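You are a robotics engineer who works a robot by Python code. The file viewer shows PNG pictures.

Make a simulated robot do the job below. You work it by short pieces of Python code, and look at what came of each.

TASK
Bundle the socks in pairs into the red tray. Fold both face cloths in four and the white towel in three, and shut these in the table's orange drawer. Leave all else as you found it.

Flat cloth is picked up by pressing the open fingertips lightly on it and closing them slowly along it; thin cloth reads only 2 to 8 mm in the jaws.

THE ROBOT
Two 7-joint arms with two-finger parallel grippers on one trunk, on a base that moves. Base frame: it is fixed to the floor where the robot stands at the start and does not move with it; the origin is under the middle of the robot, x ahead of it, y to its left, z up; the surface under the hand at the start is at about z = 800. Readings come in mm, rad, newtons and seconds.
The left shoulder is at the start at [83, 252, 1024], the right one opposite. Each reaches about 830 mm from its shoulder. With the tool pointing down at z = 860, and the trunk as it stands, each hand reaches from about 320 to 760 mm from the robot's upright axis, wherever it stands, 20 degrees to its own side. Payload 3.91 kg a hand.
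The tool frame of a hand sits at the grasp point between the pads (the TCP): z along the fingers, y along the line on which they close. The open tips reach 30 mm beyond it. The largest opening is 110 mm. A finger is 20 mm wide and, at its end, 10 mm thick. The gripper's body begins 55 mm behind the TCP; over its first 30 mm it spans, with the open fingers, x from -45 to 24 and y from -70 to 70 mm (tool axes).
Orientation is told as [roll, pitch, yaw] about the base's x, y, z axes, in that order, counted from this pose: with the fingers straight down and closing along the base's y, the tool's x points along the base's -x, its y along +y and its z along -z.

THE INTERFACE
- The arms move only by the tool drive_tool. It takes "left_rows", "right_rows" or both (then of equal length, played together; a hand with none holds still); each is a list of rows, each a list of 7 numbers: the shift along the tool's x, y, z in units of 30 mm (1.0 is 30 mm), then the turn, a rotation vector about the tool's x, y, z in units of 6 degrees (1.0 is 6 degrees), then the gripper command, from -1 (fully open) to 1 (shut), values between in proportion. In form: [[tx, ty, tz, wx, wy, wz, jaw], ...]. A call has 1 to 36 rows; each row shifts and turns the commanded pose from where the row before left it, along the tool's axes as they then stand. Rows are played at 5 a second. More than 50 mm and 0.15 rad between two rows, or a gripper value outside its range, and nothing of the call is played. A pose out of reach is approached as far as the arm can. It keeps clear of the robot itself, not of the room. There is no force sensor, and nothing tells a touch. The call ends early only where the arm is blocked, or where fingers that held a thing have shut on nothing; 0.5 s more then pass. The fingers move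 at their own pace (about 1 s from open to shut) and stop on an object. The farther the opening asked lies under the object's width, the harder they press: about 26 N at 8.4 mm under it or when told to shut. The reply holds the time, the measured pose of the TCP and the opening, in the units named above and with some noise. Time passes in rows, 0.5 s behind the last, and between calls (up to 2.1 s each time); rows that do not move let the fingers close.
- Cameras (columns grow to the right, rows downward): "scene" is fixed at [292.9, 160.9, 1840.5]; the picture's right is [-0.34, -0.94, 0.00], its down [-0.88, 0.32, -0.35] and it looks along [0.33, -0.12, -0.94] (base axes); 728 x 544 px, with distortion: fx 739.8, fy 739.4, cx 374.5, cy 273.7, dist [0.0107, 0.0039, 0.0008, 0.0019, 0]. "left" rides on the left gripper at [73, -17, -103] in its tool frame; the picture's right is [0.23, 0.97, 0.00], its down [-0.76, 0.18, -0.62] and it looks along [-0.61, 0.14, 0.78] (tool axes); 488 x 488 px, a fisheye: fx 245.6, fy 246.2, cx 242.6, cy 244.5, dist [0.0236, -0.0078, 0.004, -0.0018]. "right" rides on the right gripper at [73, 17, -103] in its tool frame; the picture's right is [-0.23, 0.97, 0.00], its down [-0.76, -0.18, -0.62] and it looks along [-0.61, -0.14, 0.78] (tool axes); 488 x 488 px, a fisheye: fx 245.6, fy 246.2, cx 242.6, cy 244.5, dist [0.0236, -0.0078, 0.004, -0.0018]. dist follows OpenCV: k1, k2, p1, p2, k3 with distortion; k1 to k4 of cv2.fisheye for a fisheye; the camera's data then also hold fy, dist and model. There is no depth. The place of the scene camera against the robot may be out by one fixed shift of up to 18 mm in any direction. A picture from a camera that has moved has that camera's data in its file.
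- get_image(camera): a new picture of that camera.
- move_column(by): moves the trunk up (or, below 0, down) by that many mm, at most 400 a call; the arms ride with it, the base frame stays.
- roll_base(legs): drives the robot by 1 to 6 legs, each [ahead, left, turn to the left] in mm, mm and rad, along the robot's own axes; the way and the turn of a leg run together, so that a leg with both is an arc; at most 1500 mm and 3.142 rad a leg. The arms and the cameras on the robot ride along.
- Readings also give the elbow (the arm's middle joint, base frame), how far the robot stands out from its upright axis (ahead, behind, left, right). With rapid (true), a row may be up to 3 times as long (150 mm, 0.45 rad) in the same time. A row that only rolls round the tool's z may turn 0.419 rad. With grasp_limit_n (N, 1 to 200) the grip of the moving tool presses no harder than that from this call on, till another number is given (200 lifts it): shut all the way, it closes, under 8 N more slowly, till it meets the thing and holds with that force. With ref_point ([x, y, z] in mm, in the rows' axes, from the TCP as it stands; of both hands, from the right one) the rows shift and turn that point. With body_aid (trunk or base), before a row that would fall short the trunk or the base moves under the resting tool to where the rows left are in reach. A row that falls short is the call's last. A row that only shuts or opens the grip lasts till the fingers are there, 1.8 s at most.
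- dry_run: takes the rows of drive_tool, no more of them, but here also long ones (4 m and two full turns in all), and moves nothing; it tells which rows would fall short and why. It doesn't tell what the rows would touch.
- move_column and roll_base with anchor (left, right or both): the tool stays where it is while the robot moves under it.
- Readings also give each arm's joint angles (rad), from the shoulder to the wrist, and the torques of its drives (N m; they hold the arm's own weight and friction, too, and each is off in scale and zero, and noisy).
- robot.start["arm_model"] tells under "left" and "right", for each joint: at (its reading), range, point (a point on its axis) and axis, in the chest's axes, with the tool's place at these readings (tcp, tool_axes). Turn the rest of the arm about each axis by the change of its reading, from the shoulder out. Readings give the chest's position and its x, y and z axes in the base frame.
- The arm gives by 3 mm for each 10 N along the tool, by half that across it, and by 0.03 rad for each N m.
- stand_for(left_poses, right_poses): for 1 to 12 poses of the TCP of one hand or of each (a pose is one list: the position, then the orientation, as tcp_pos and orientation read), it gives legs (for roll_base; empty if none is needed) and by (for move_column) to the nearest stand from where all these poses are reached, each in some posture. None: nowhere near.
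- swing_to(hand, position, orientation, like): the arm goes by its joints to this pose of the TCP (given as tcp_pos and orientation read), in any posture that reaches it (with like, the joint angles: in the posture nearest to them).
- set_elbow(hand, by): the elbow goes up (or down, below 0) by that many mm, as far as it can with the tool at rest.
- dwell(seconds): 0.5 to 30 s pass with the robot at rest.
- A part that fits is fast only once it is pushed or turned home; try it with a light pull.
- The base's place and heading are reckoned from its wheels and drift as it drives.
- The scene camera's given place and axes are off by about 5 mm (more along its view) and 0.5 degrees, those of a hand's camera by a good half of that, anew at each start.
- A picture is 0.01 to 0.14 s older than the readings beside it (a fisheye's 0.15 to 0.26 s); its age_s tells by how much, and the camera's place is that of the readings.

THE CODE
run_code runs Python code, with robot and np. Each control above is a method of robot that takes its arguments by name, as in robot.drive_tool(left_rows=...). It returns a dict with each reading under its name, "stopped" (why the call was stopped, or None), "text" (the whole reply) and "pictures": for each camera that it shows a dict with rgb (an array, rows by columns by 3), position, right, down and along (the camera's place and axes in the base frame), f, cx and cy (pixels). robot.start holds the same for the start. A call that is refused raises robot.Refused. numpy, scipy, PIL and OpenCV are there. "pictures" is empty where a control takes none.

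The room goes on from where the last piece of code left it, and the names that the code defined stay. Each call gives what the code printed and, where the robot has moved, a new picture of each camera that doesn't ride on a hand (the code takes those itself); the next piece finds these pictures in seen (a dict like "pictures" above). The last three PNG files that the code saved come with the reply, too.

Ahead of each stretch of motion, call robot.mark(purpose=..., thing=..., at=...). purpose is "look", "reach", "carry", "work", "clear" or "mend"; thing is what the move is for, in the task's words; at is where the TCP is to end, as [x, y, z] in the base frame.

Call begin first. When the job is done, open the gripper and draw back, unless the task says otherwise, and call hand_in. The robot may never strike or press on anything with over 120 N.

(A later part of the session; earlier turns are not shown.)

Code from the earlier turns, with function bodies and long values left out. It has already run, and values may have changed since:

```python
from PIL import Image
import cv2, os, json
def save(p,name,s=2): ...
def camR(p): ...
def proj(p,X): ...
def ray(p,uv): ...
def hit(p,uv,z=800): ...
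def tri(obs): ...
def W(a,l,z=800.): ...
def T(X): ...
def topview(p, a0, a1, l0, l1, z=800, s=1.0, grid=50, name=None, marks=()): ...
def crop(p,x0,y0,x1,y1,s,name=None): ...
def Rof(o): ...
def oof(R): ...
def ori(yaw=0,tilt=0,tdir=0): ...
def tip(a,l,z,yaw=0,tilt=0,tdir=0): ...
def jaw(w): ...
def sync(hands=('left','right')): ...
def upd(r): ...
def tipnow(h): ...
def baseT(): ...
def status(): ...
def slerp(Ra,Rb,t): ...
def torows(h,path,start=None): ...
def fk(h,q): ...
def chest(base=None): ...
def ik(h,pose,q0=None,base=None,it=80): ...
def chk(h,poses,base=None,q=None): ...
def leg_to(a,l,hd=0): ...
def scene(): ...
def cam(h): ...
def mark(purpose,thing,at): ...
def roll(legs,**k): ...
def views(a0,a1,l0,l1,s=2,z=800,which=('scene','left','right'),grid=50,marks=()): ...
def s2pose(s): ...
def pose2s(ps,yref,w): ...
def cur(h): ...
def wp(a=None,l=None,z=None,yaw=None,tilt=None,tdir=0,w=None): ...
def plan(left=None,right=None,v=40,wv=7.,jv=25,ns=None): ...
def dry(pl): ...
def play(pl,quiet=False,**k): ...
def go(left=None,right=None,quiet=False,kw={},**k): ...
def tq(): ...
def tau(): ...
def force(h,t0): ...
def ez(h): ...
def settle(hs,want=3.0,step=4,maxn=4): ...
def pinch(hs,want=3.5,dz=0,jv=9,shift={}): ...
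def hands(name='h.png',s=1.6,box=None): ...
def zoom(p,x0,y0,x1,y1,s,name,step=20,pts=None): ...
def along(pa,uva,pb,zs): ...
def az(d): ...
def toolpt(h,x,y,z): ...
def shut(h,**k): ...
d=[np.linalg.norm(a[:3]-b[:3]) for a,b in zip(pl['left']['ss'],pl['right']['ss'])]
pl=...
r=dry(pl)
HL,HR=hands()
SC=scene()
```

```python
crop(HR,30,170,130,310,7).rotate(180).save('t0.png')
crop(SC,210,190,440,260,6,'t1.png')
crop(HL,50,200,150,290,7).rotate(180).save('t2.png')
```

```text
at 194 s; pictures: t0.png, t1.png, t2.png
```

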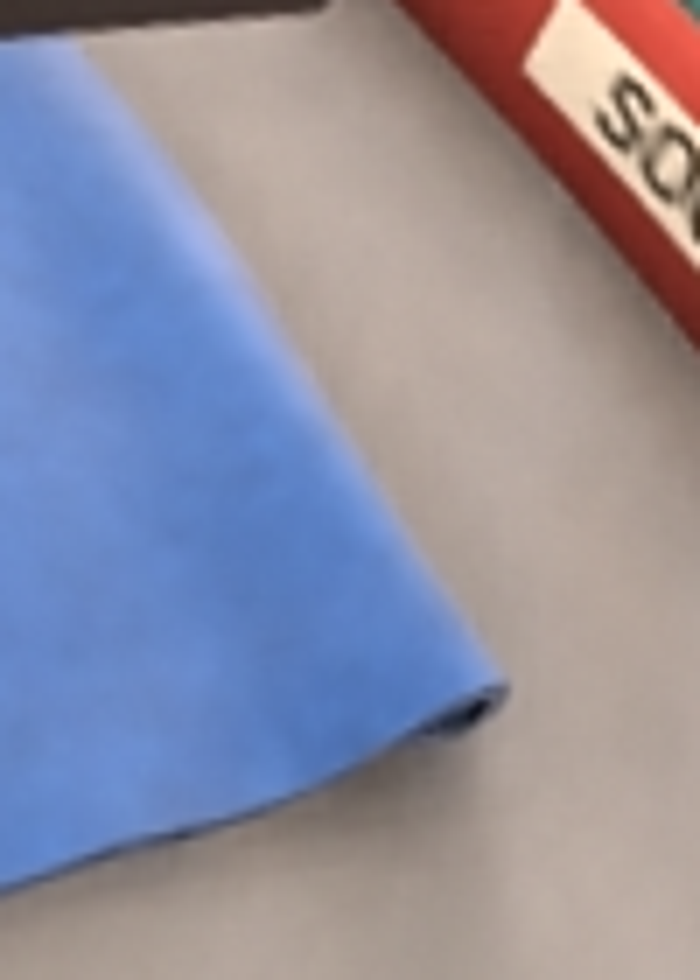

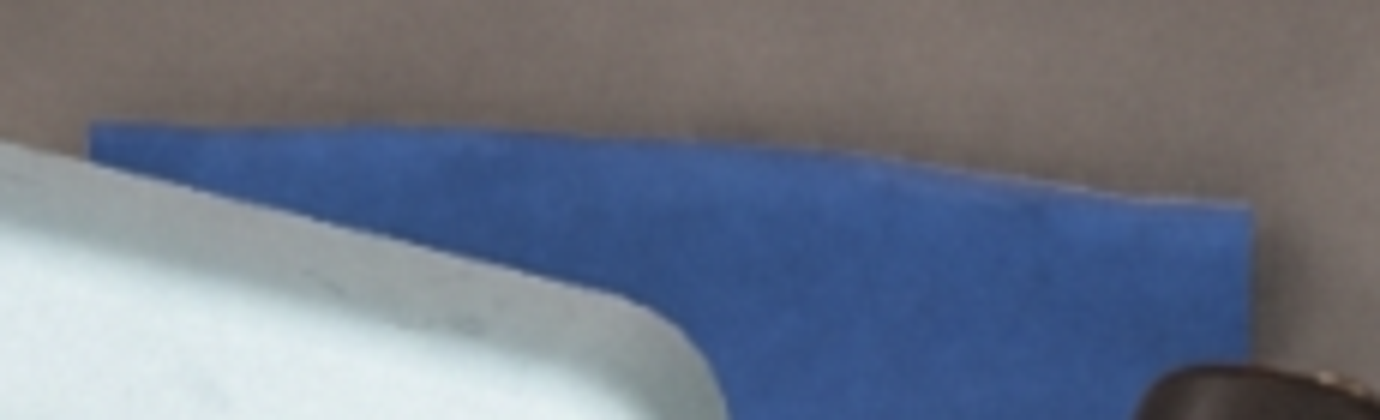

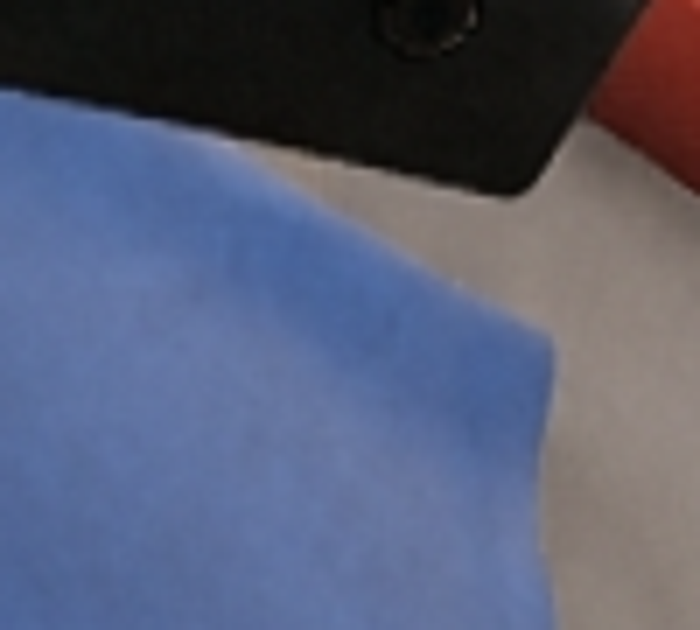

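```python
pl=plan(left=[wp(388,484,880,0,26,-135)],right=[wp(388,220,871,90,22,180)],v=14,wv=5)
r=dry(pl)
if 'every row' in r['text']:
    mark('mend','tucked edge of the blue face cloth',pl['right']['path'][-1][0])
    play(pl); tq()
HL,HR=hands()
SC=scene()
topview(SC,380,730,130,560,z=802,s=2.2,name='t0.png',grid=25)
topview(HR,380,730,130,560,z=797,s=2.2,name='t1.png',grid=25,marks=[tipnow('right'),tipnow('left')]);
```

```text
dry 6 rows: every row is in reach
t 196.4 stopped: None base [114.4 496.8   0. ] chest z 1033.1
  left tip [388.2 483.1 879.9] err [-0.  -0.7 -0.1] 0.6deg open 4.1 q [2.25, 0.41, -1.44, 2.26, -1.2, 1.25, -1.31]
  right tip [388.3 221.  871.1] err [0.2 0.9 0.2] 0.4deg open 3.0 q [2.42, 1.22, -1.62, 2.44, 2.12, -1.74, -0.31]
  left torque [12.48, 1.52, 6.02, -2.24, 0.37, 0.3, -0.02]
  right torque [9.45, -1.7, 6.57, -1.17, 0.27, -0.84, 0.01]
at 197 s; pictures: scene, h.png, t0.png, t1.png
```

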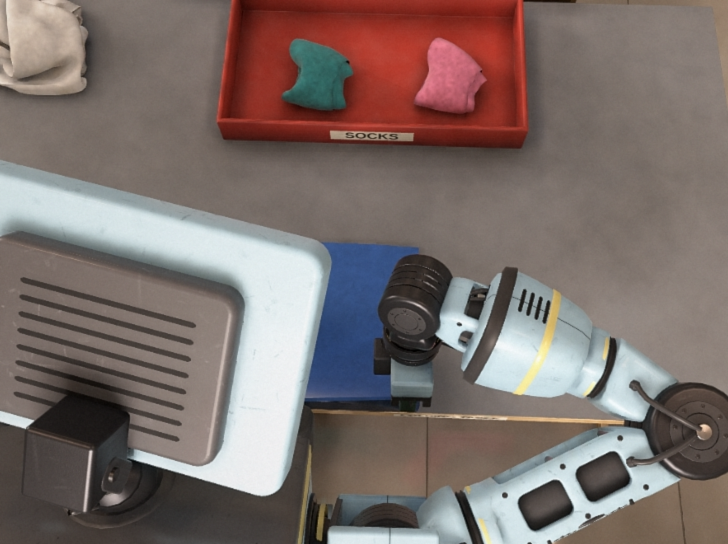

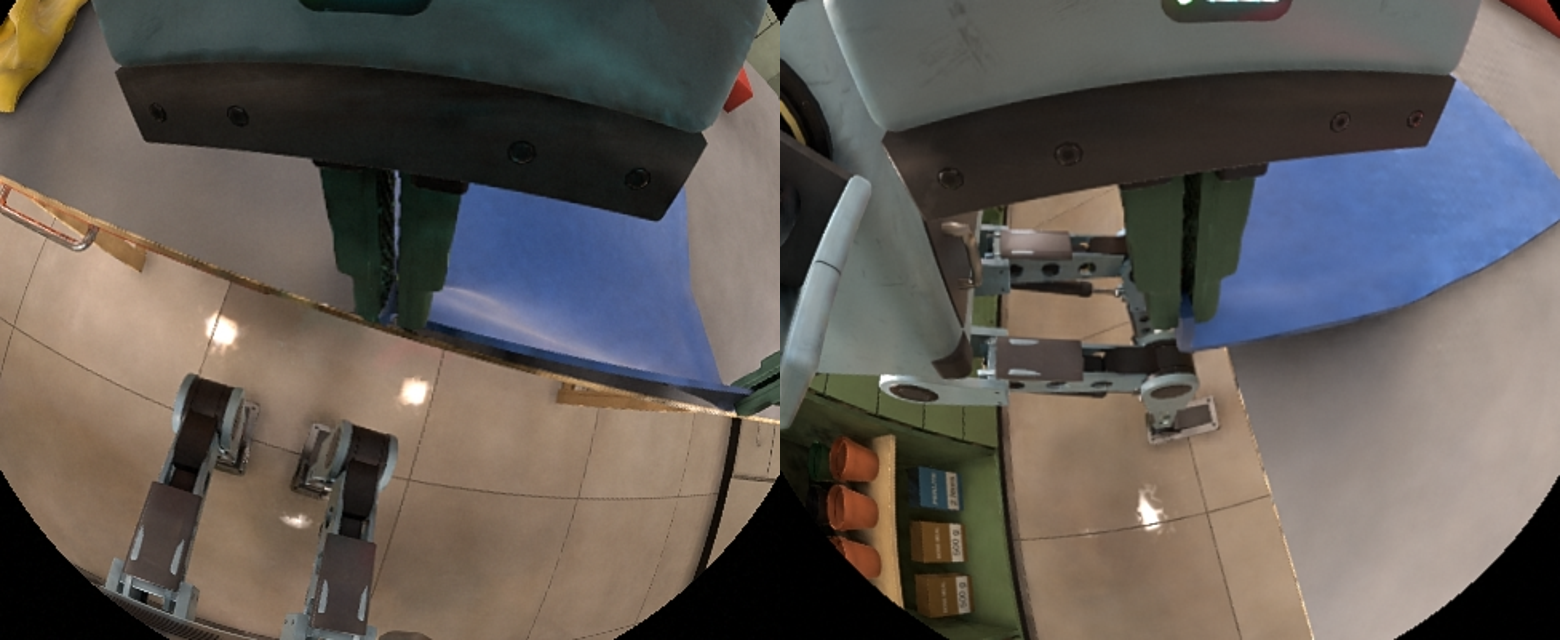

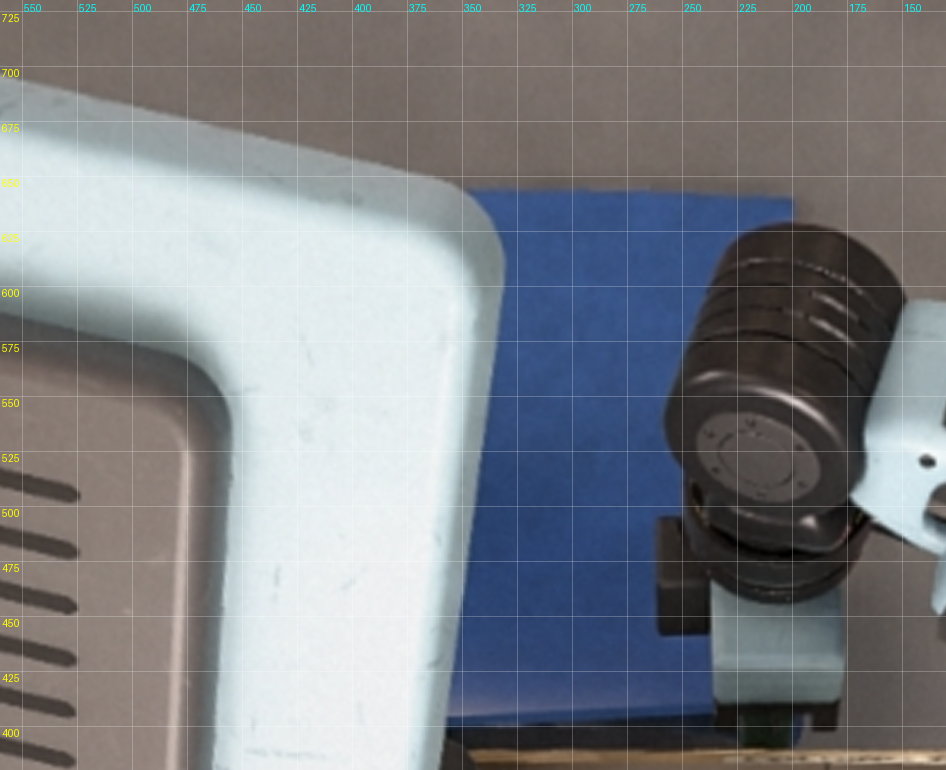

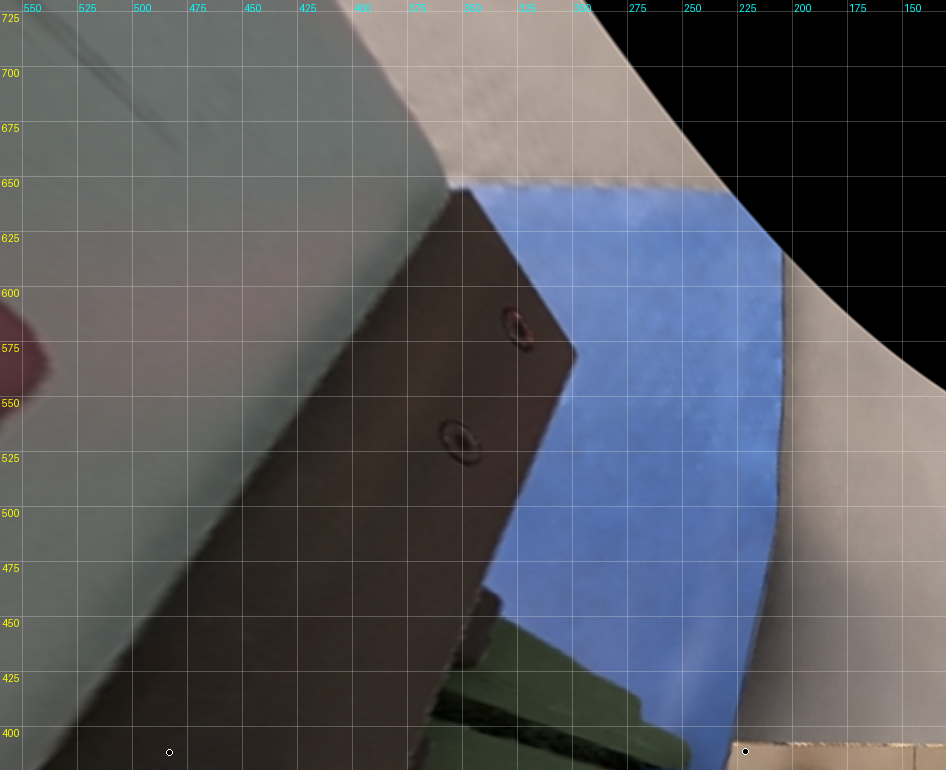

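```python
pl=plan(left=[wp(440,483,915,0,22,-130),wp(515,483,925,0,24,-135),wp(590,483,880,0,30,-145),wp(622,483,828,0,34,-150)],
        right=[wp(440,219,906,90,18,180),wp(515,218,916,90,20,180),wp(590,218,871,90,28,180),wp(620,218,819,90,32,180)],v=22,wv=5)
r=dry(pl)
if 'every row' in r['text']:
    mark('work','fold the blue face cloth in half',pl['right']['path'][-1][0])
    play(pl)
HL,HR=hands()
topview(HL,480,700,400,560,z=806,s=4,name='t0.png',grid=25,marks=[tipnow('left')])
topview(HR,480,700,150,310,z=797,s=4,name='t1.png',grid=25,marks=[tipnow('right')])
def join(names,out):
    ims=[Image.open(n).copy() for n in names]; im=Image.new('RGB',(sum(i.width for i in ims),max(i.height for i in ims))); x=0
    for i in ims: im.paste(i,(x,0)); x+=i.width
    for n in names: os.remove(n)
    im.save(out)
join(['t0.png','t1.png'],'t0.png')
```

```text
dry 14 rows: every row is in reach
t 199.8 stopped: None base [114.4 496.8   0. ] chest z 1030.5
  left tip [621.2 482.4 828.5] err [-0.8 -0.5  0.4] 0.3deg open 4.1 q [2.1, 0.18, -1.46, 1.16, -1.08, 1.66, -2.13]
  right tip [620.2 218.9 819.3] err [0.1 1.  0.4] 0.2deg open 3.0 q [2.31, 0.68, -1.83, 1.35, 2.05, -1.86, -0.9]
at 200 s; pictures: scene, h.png, t0.png
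```

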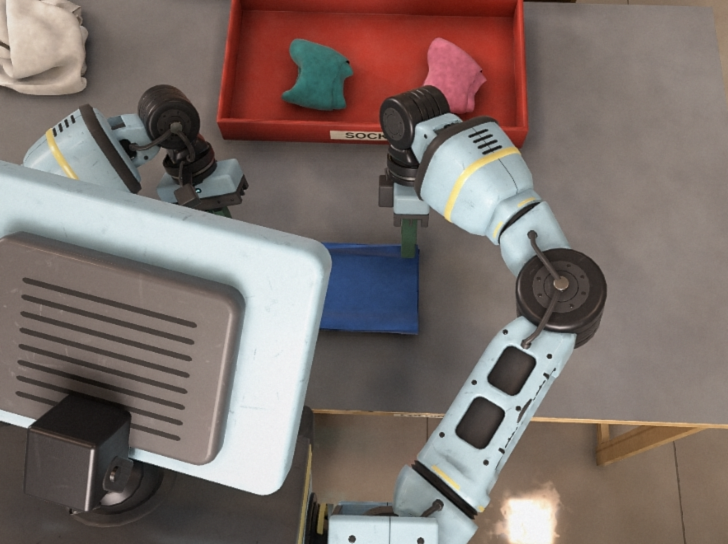

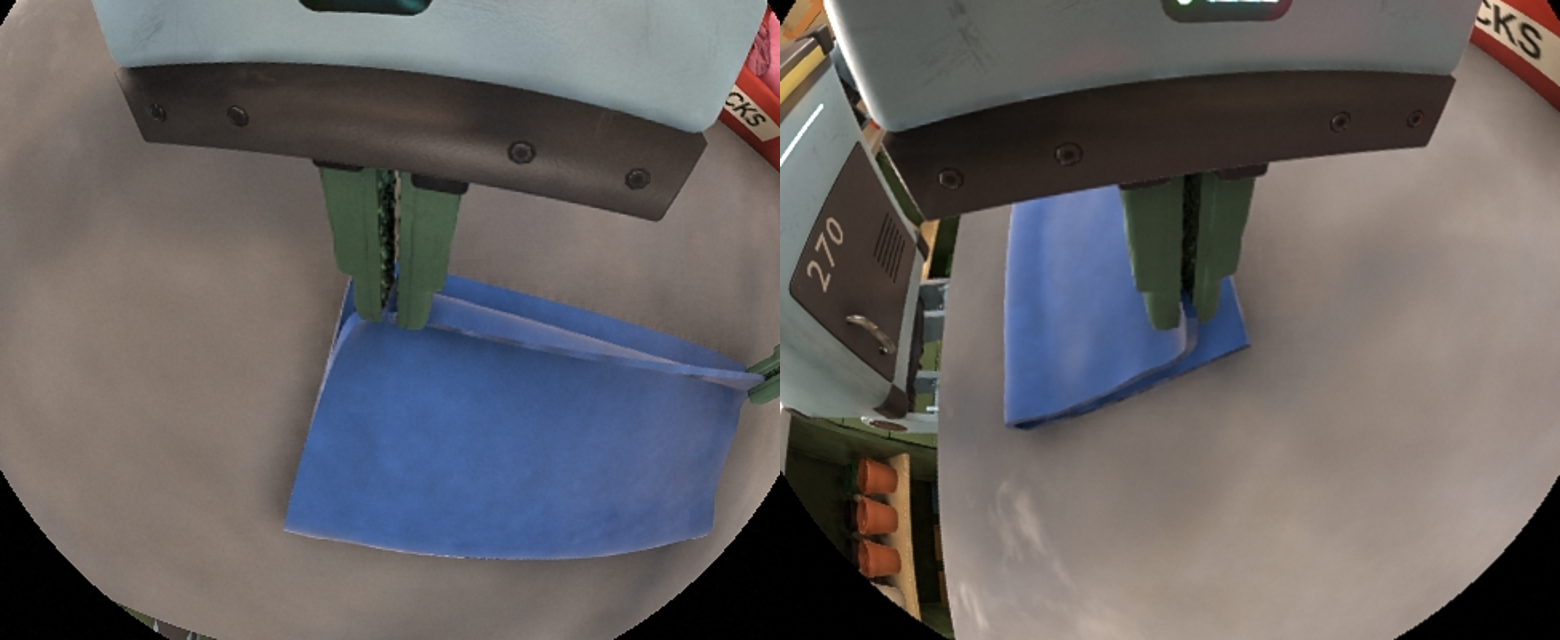

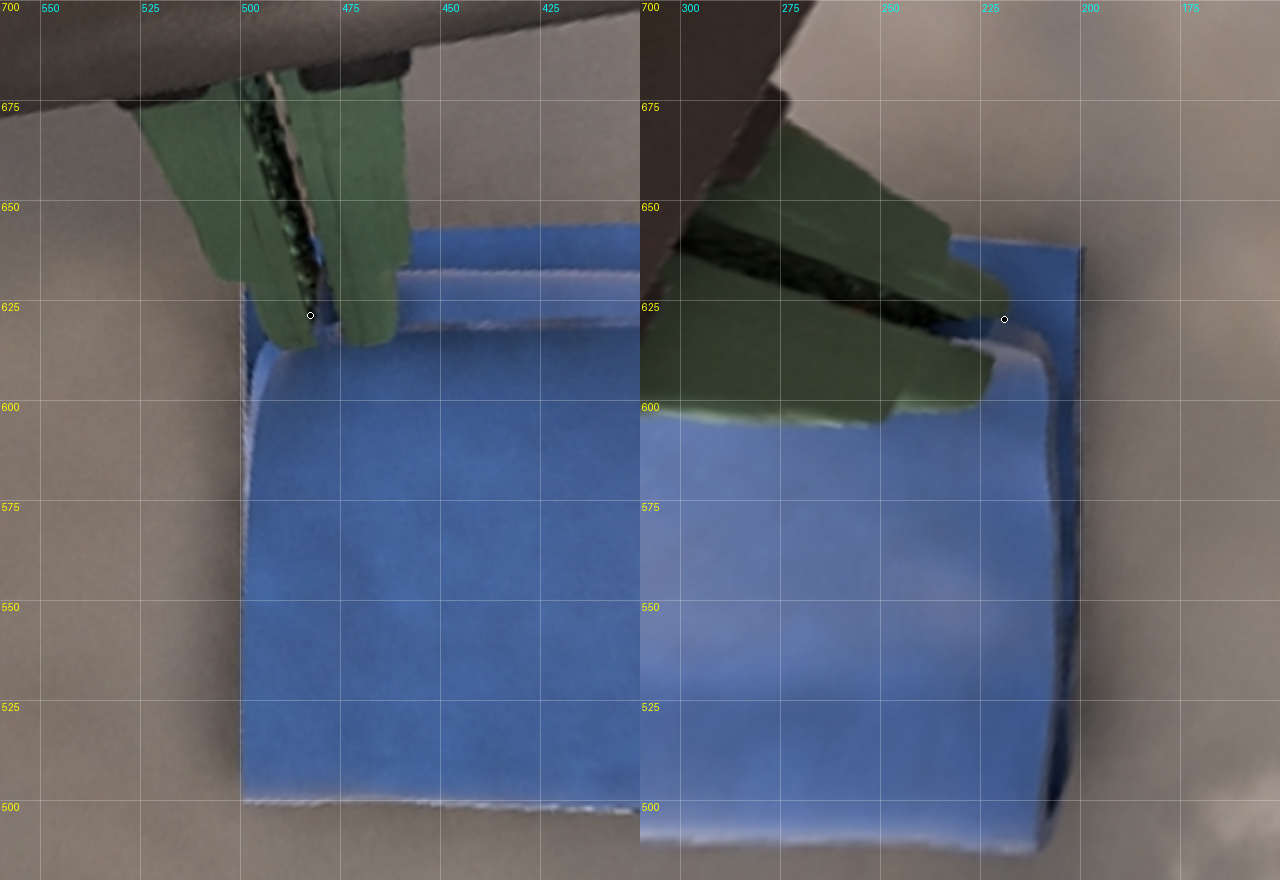

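```python
mark('clear','blue face cloth',W(600,440,920))
go(left=[wp(621,483,819),wp(624,485,822,w=26),wp(655,505,870,0,28,-150,w=36),wp(620,720,975,50,0,w=40)],
   right=[wp(618,217,810),wp(621,217,815,w=24),wp(650,220,865,80,24,180,w=36),wp(590,450,905,0,0,w=44)],v=[8,8,25,38],jv=13,wv=8)
HL,HR=hands()
topview(HR,450,700,170,560,z=800,s=3,name='t0.png',grid=25,marks=[tipnow('right')]);
```

```text
t 204.5 stopped: None base [114.4 496.8  -0.1] chest z 1031.5
  left tip [619.9 719.8 975.4] err [-0.2 -0.1  0.4] 0.3deg open 38.6 q [2.56, 0.77, -1.56, 1.75, -1.24, 1.79, -1.26]
  right tip [589.5 450.3 905.8] err [-0.5  0.4  0.8] 0.4deg open 44.3 q [2.66, 0.34, -1.84, 1.76, 2.0, -1.41, 1.32]
at 205 s; pictures: scene, h.png, t0.png
```

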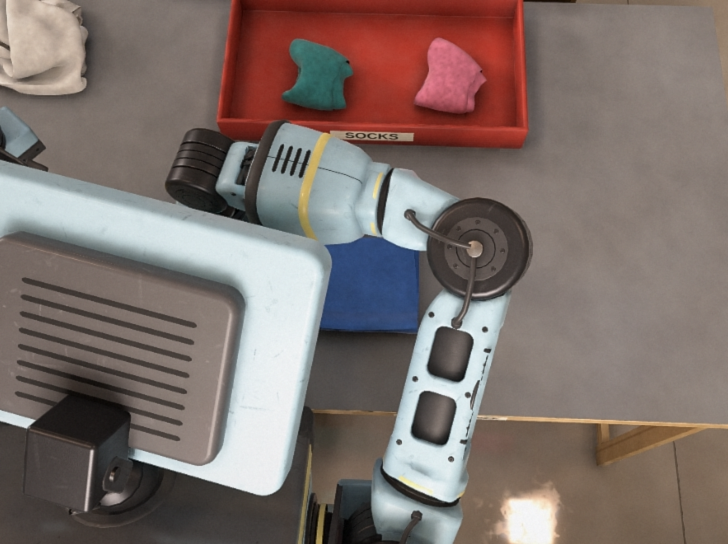

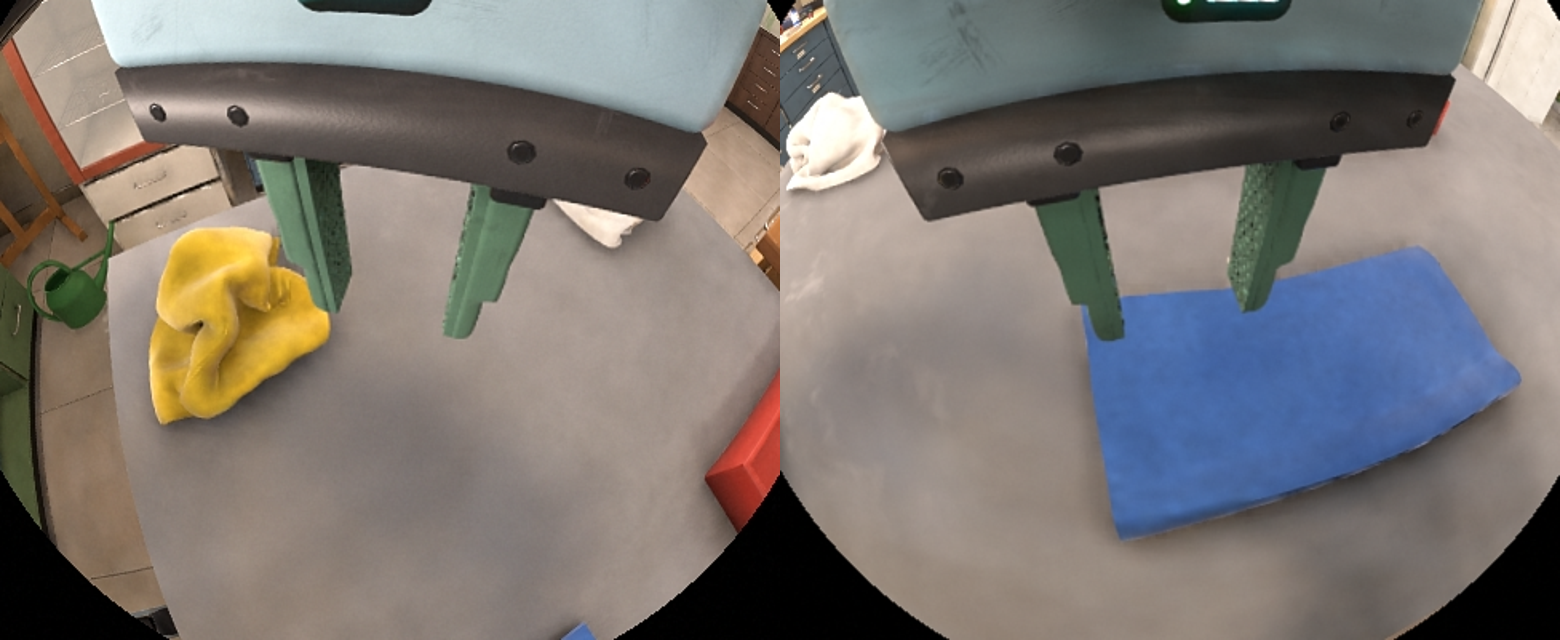

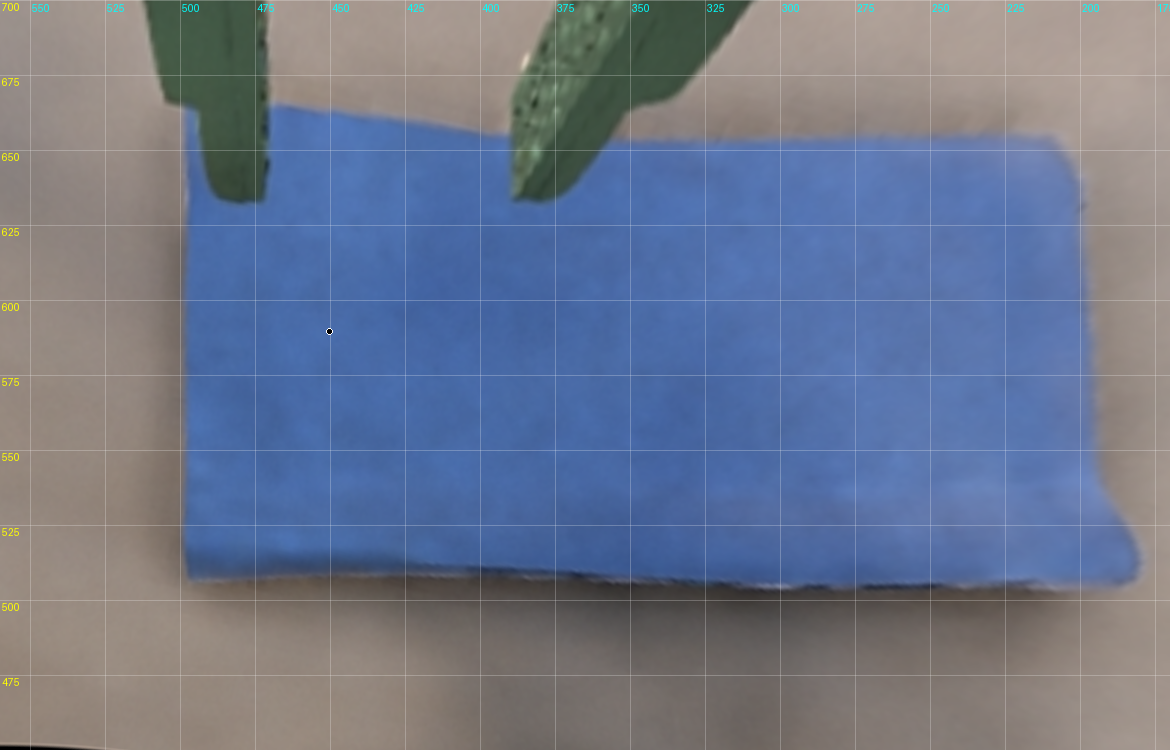

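```python
mark('mend','top layer of the blue face cloth',W(550,395,832))
go(right=[wp(570,398,835,0,0,w=100),wp(568,397,799)],v=[25,12],quiet=True)
settle(['right'],want=2.5,step=3)
go(right=[wp(a=550,z=tipnow('right')[2]-2)],v=6,quiet=True)
status()
go(right=[wp(z=830),wp(582,462,880,0,2,-90,w=44)],v=[15,28])
HL,HR=hands(); SC=scene()
topview(HR,450,700,170,560,z=800,s=2.5,name='t0.png',grid=25,marks=[tipnow('right')])
topview(SC,450,700,170,400,z=805,s=2.5,name='t1.png',grid=25); join(['t0.png','t1.png'],'t0.png')
```

```text
contact {'right': (np.float64(803.2), np.float64(4.2))}
t 207.5 stopped: None base [114.4 496.8   0. ] chest z 1032.3
  left tip [619.9 720.  975.2] err [-0.2  0.1  0.2] 0.3deg open 38.6 q [2.56, 0.77, -1.56, 1.75, -1.24, 1.79, -1.26]
  right tip [551.9 397.4 803.9] err [1.6 0.4 2.7] 0.6deg open 99.9 q [2.55, 0.49, -1.98, 2.06, 1.76, -1.23, 1.47]
t 209.2 stopped: None base [114.4 496.8  -0.1] chest z 1031.6
  left tip [619.9 720.  975.3] err [-0.2  0.1  0.3] 0.3deg open 38.6 q [2.56, 0.77, -1.56, 1.75, -1.24, 1.79, -1.26]
  right tip [581.  462.7 880.3] err [-1.1  0.7  0.3] 0.2deg open 43.5 q [2.62, 0.29, -1.85, 1.78, 1.96, -1.39, 1.39]
at 209 s; pictures: scene, h.png, t0.png
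```

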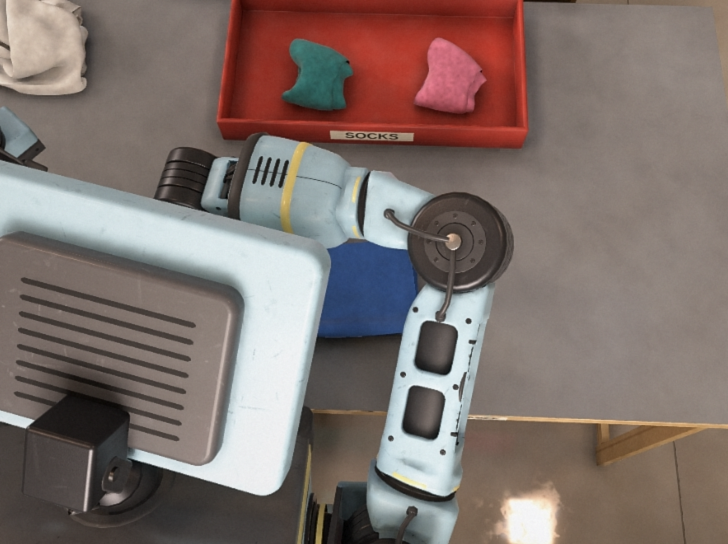

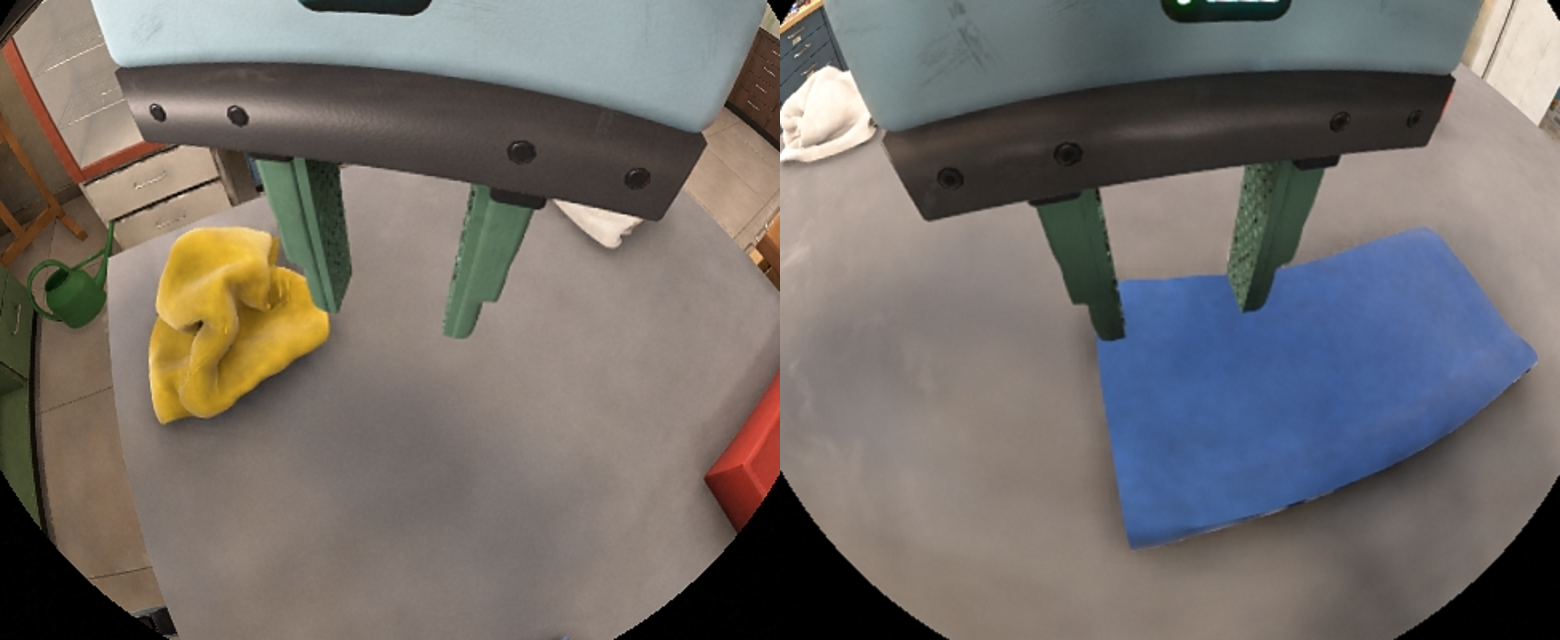

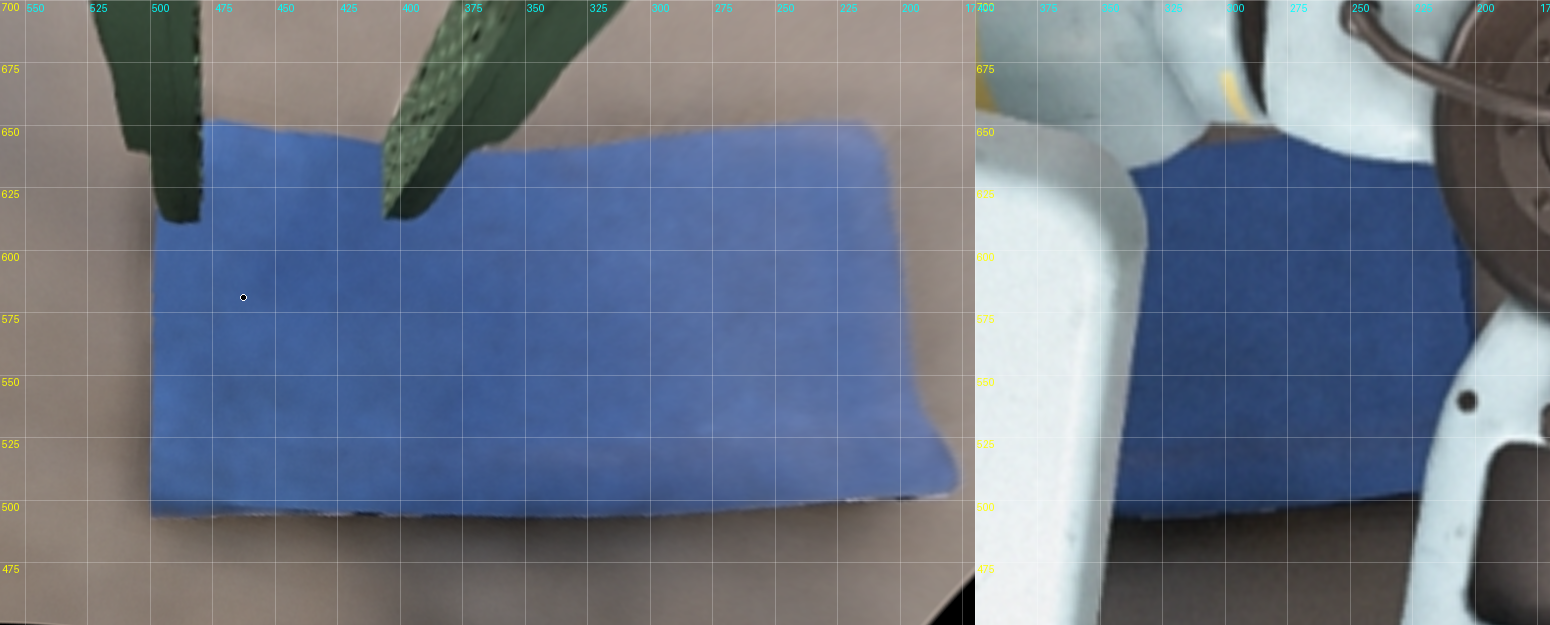

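```python
mark('reach','left end of the blue face cloth',W(570,484,830))
go(right=[wp(570,484,825,0,6,-90,w=44),wp(z=797)],v=[25,12],quiet=True)
settle(['right'])
pinch(['right'],dz=1,jv=9)
HL,HR=hands()
```

```text
contact {'right': (np.float64(800.4), np.float64(3.4))}
t 212.9 stopped: None base [114.4 496.8   0. ] chest z 1032.6
  left tip [619.2 720.3 975.6] err [-0.9  0.3  0.6] 0.3deg open 38.6 q [2.56, 0.77, -1.56, 1.75, -1.24, 1.79, -1.26]
  right tip [569.7 485.7 801.6] err [-0.4  1.6  5.8] 0.4deg open 11.1 q [2.52, 0.15, -1.96, 1.76, 1.86, -1.3, 1.48]
at 213 s; pictures: scene, h.png
```

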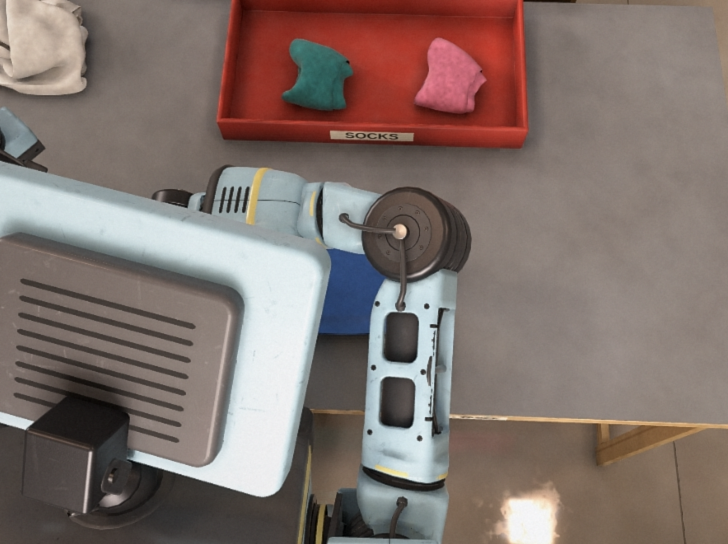

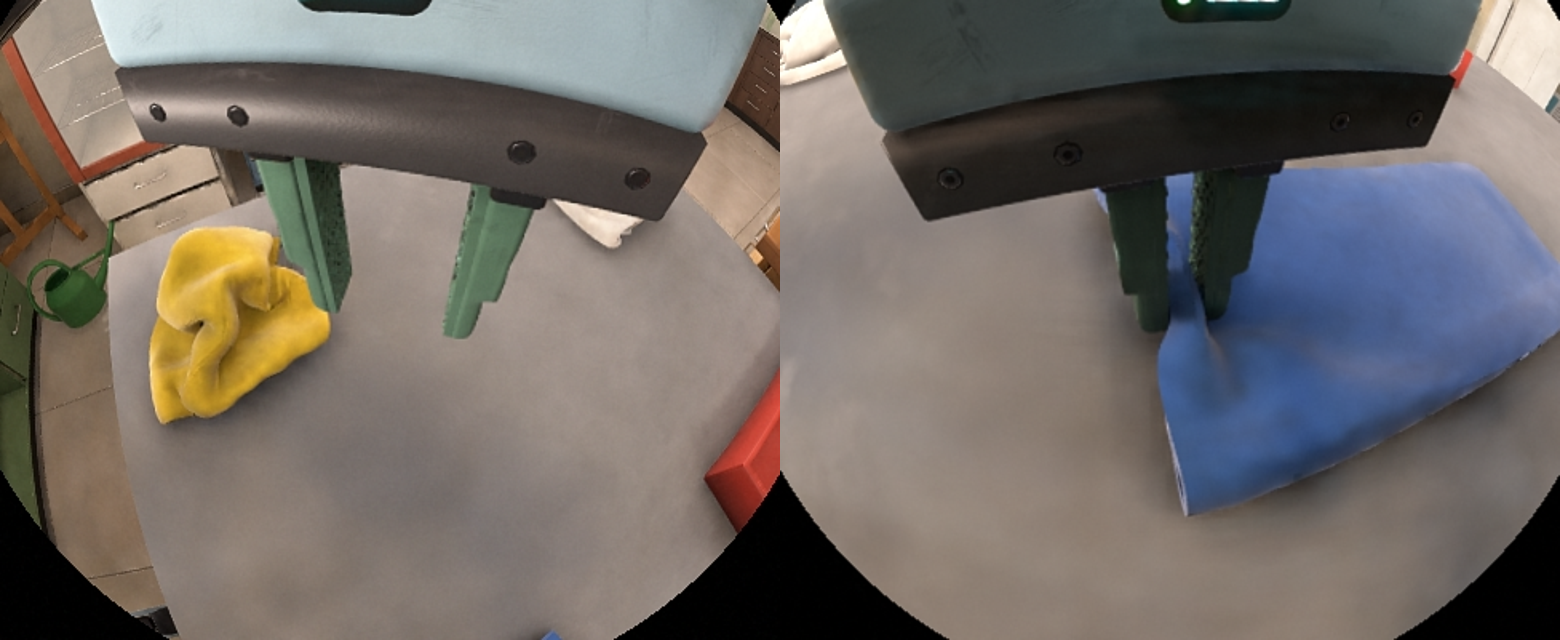

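```python
pl=plan(right=[wp(570,455,858,0,0,90),wp(572,370,910,0,18,90),wp(573,290,880,0,38,90)],v=22,wv=6)
r=dry(pl)
if 'every row' in r['text']:
    mark('work','fold the blue face cloth in four',W(573,225,840))
    play(pl)
HL,HR=hands(); SC=scene()
topview(HR,450,700,170,460,z=800,s=2.5,name='t0.png',grid=25,marks=[tipnow('right')])
topview(SC,450,700,170,400,z=805,s=2.5,name='t1.png',grid=25); join(['t0.png','t1.png'],'t0.png')
```

```text
dry 13 rows: every row is in reach
t 216.0 stopped: None base [114.4 496.8   0. ] chest z 1032.0
  left tip [619.6 719.9 975.3] err [-0.5 -0.   0.3] 0.3deg open 38.6 q [2.56, 0.77, -1.56, 1.75, -1.24, 1.79, -1.26]
  right tip [572.7 290.2 880. ] err [-0.3  0.2 -0. ] 0.0deg open 11.3 q [2.39, 1.2, -1.72, 2.04, 2.14, -1.1, 0.73]
at 216 s; pictures: scene, h.png, t0.png
```

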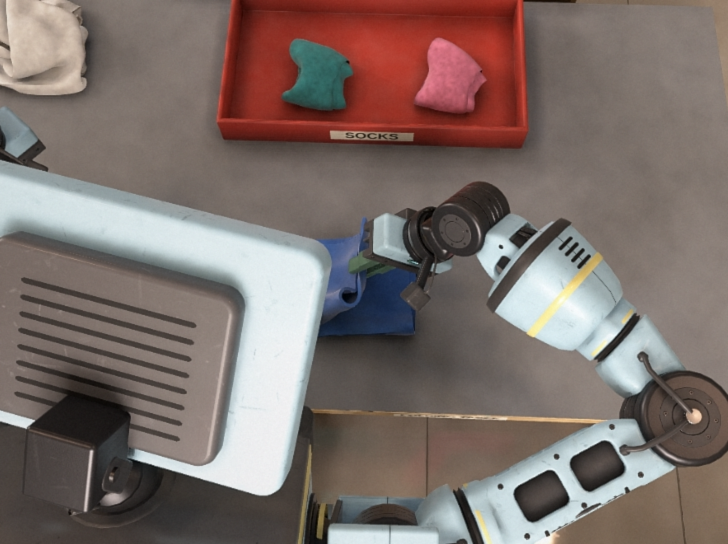

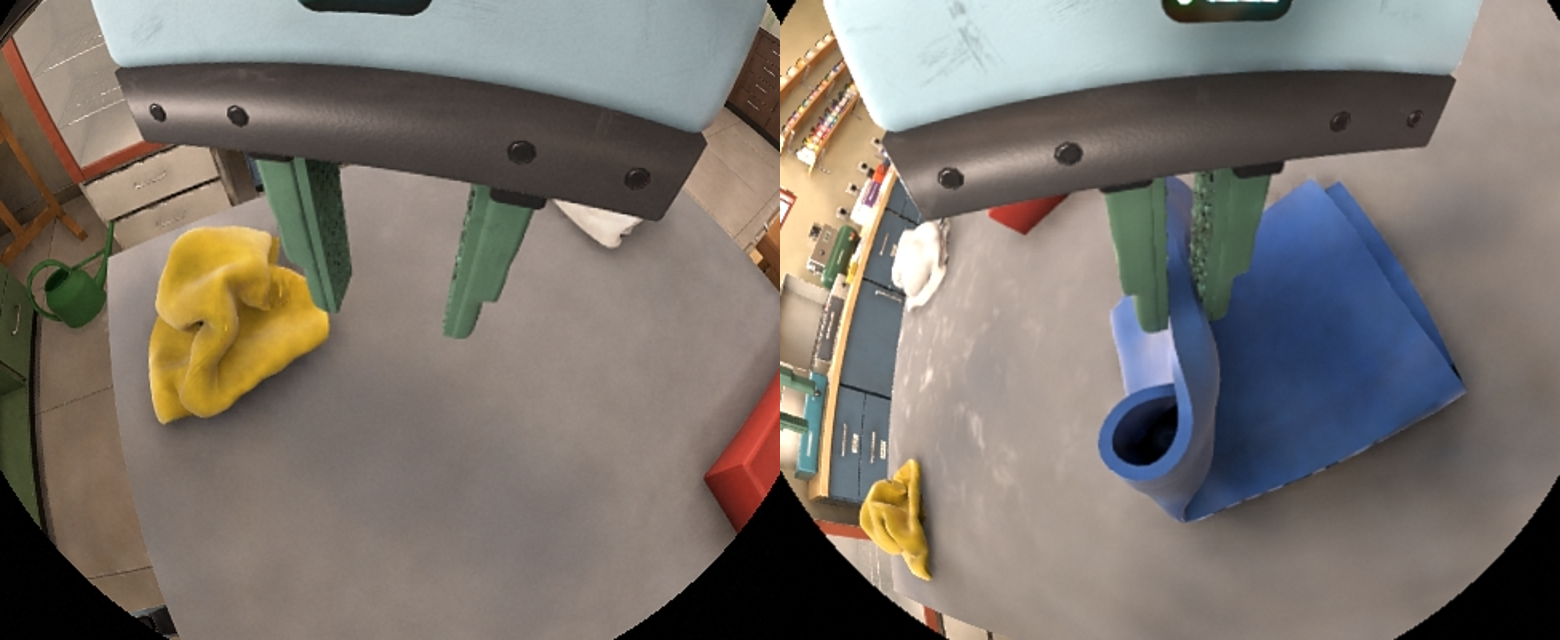

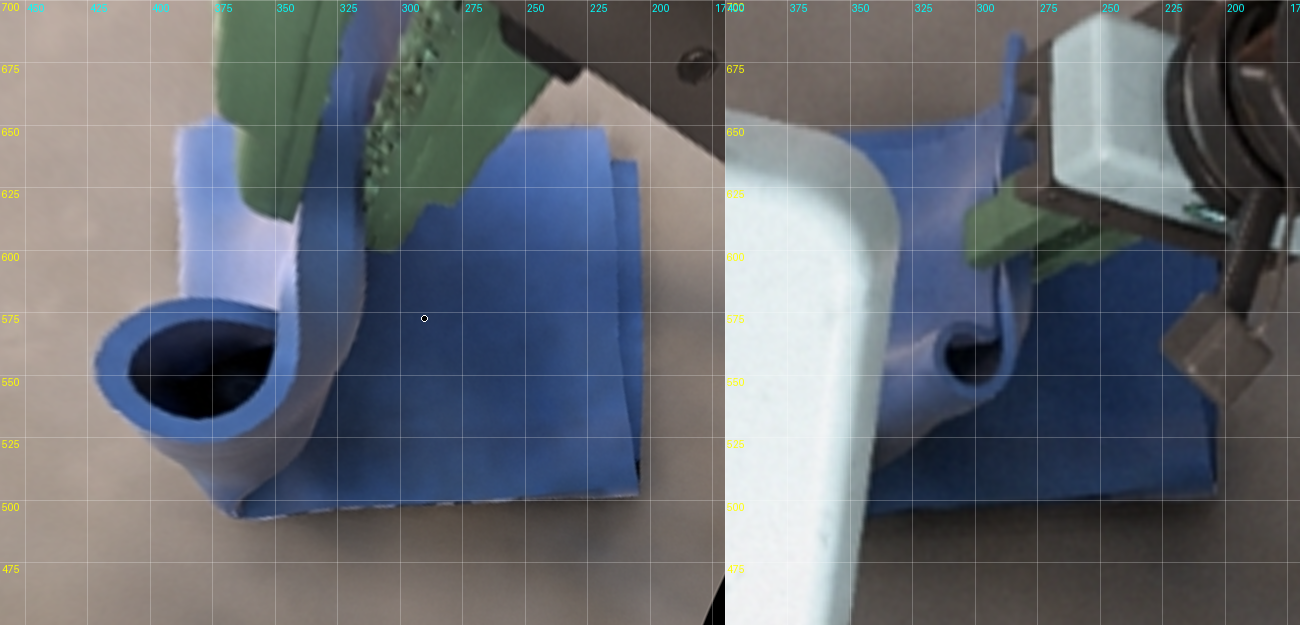

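```python
go(right=[wp(573,256,848,0,46,90),wp(573,241,818,0,50,90)],v=16,wv=5)
HL,HR=hands(); SC=scene()
topview(HR,450,700,170,460,z=800,s=2.5,name='t0.png',grid=25,marks=[tipnow('right')])
topview(SC,450,700,170,400,z=815,s=2.5,name='t1.png',grid=25); join(['t0.png','t1.png'],'t0.png')
```

```text
t 218.0 stopped: None base [114.4 496.8   0. ] chest z 1031.4
  left tip [619.8 719.9 975.3] err [-0.3 -0.1  0.3] 0.3deg open 38.6 q [2.56, 0.77, -1.56, 1.75, -1.24, 1.79, -1.26]
  right tip [572.9 241.6 818.4] err [-0.1  0.6  0.3] 0.2deg open 11.6 q [2.21, 1.33, -1.79, 1.93, 2.37, -1.0, 0.26]
at 218 s; pictures: scene, h.png, t0.png
```

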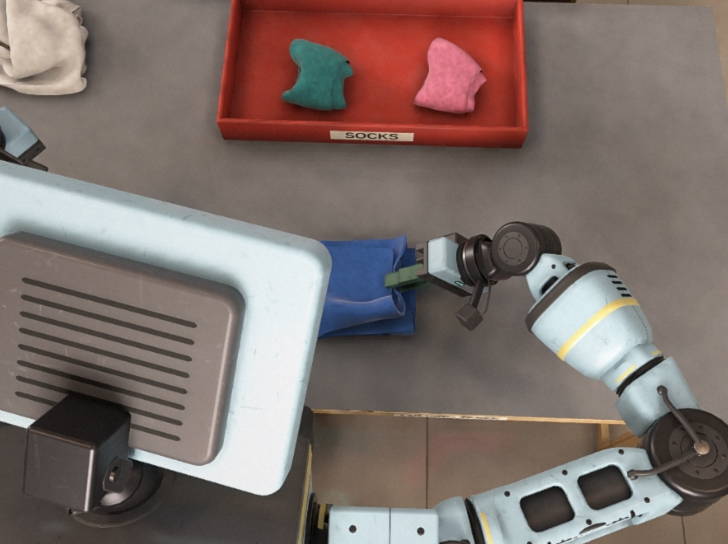

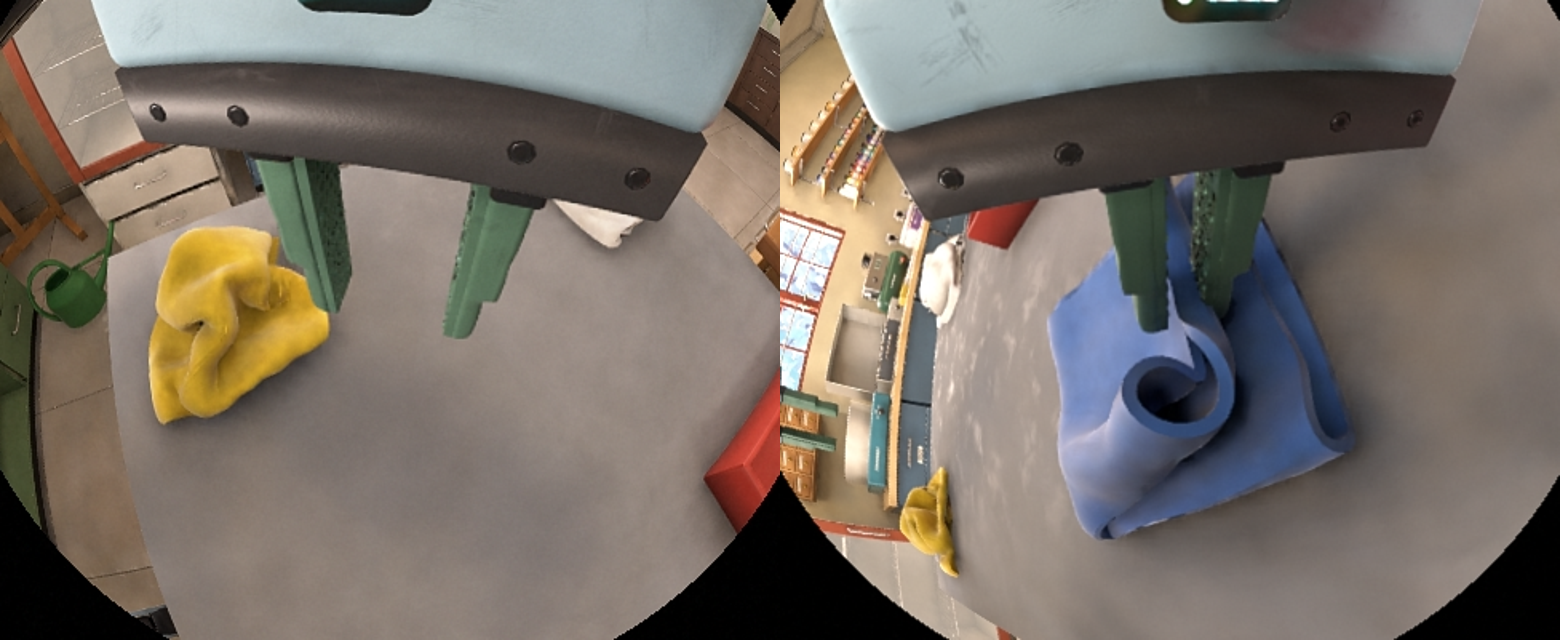

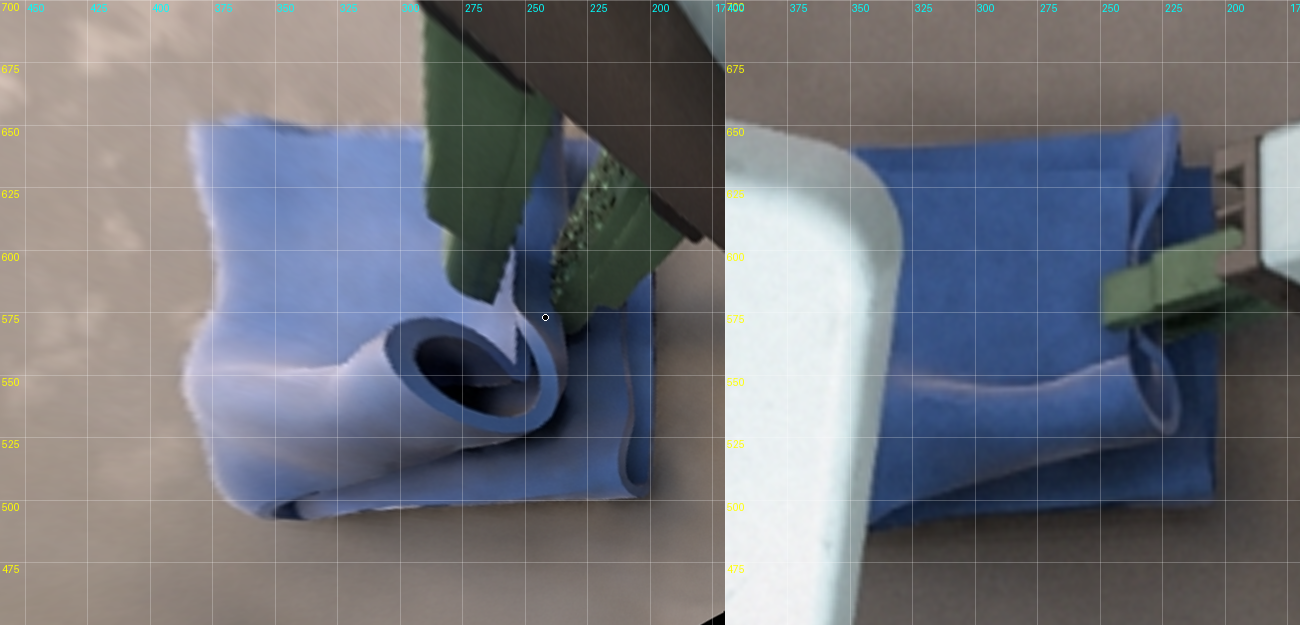

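```python
mark('clear','blue face cloth',W(590,260,960))
go(right=[wp(572,238,824,w=28),wp(573,205,862,0,44,90,w=36),wp(595,250,935,0,10,90,w=44)],v=[8,20,32],jv=10)
HL,HR=hands(); SC=scene()
topview(HR,450,700,170,460,z=808,s=2.5,name='t0.png',grid=25,marks=[tipnow('right')])
topview(SC,450,700,170,400,z=815,s=2.5,name='t1.png',grid=25); join(['t0.png','t1.png'],'t0.png')
```

```text
t 220.8 stopped: None base [114.3 496.8  -0.1] chest z 1031.6
  left tip [619.6 719.5 975.3] err [-0.5 -0.5  0.3] 0.2deg open 38.6 q [2.56, 0.77, -1.56, 1.75, -1.24, 1.79, -1.26]
  right tip [594.6 250.2 936.2] err [-0.5  0.2  1.2] 0.2deg open 44.3 q [2.61, 0.98, -1.71, 1.92, 1.97, -1.55, 0.94]
at 221 s; pictures: scene, h.png, t0.png
```

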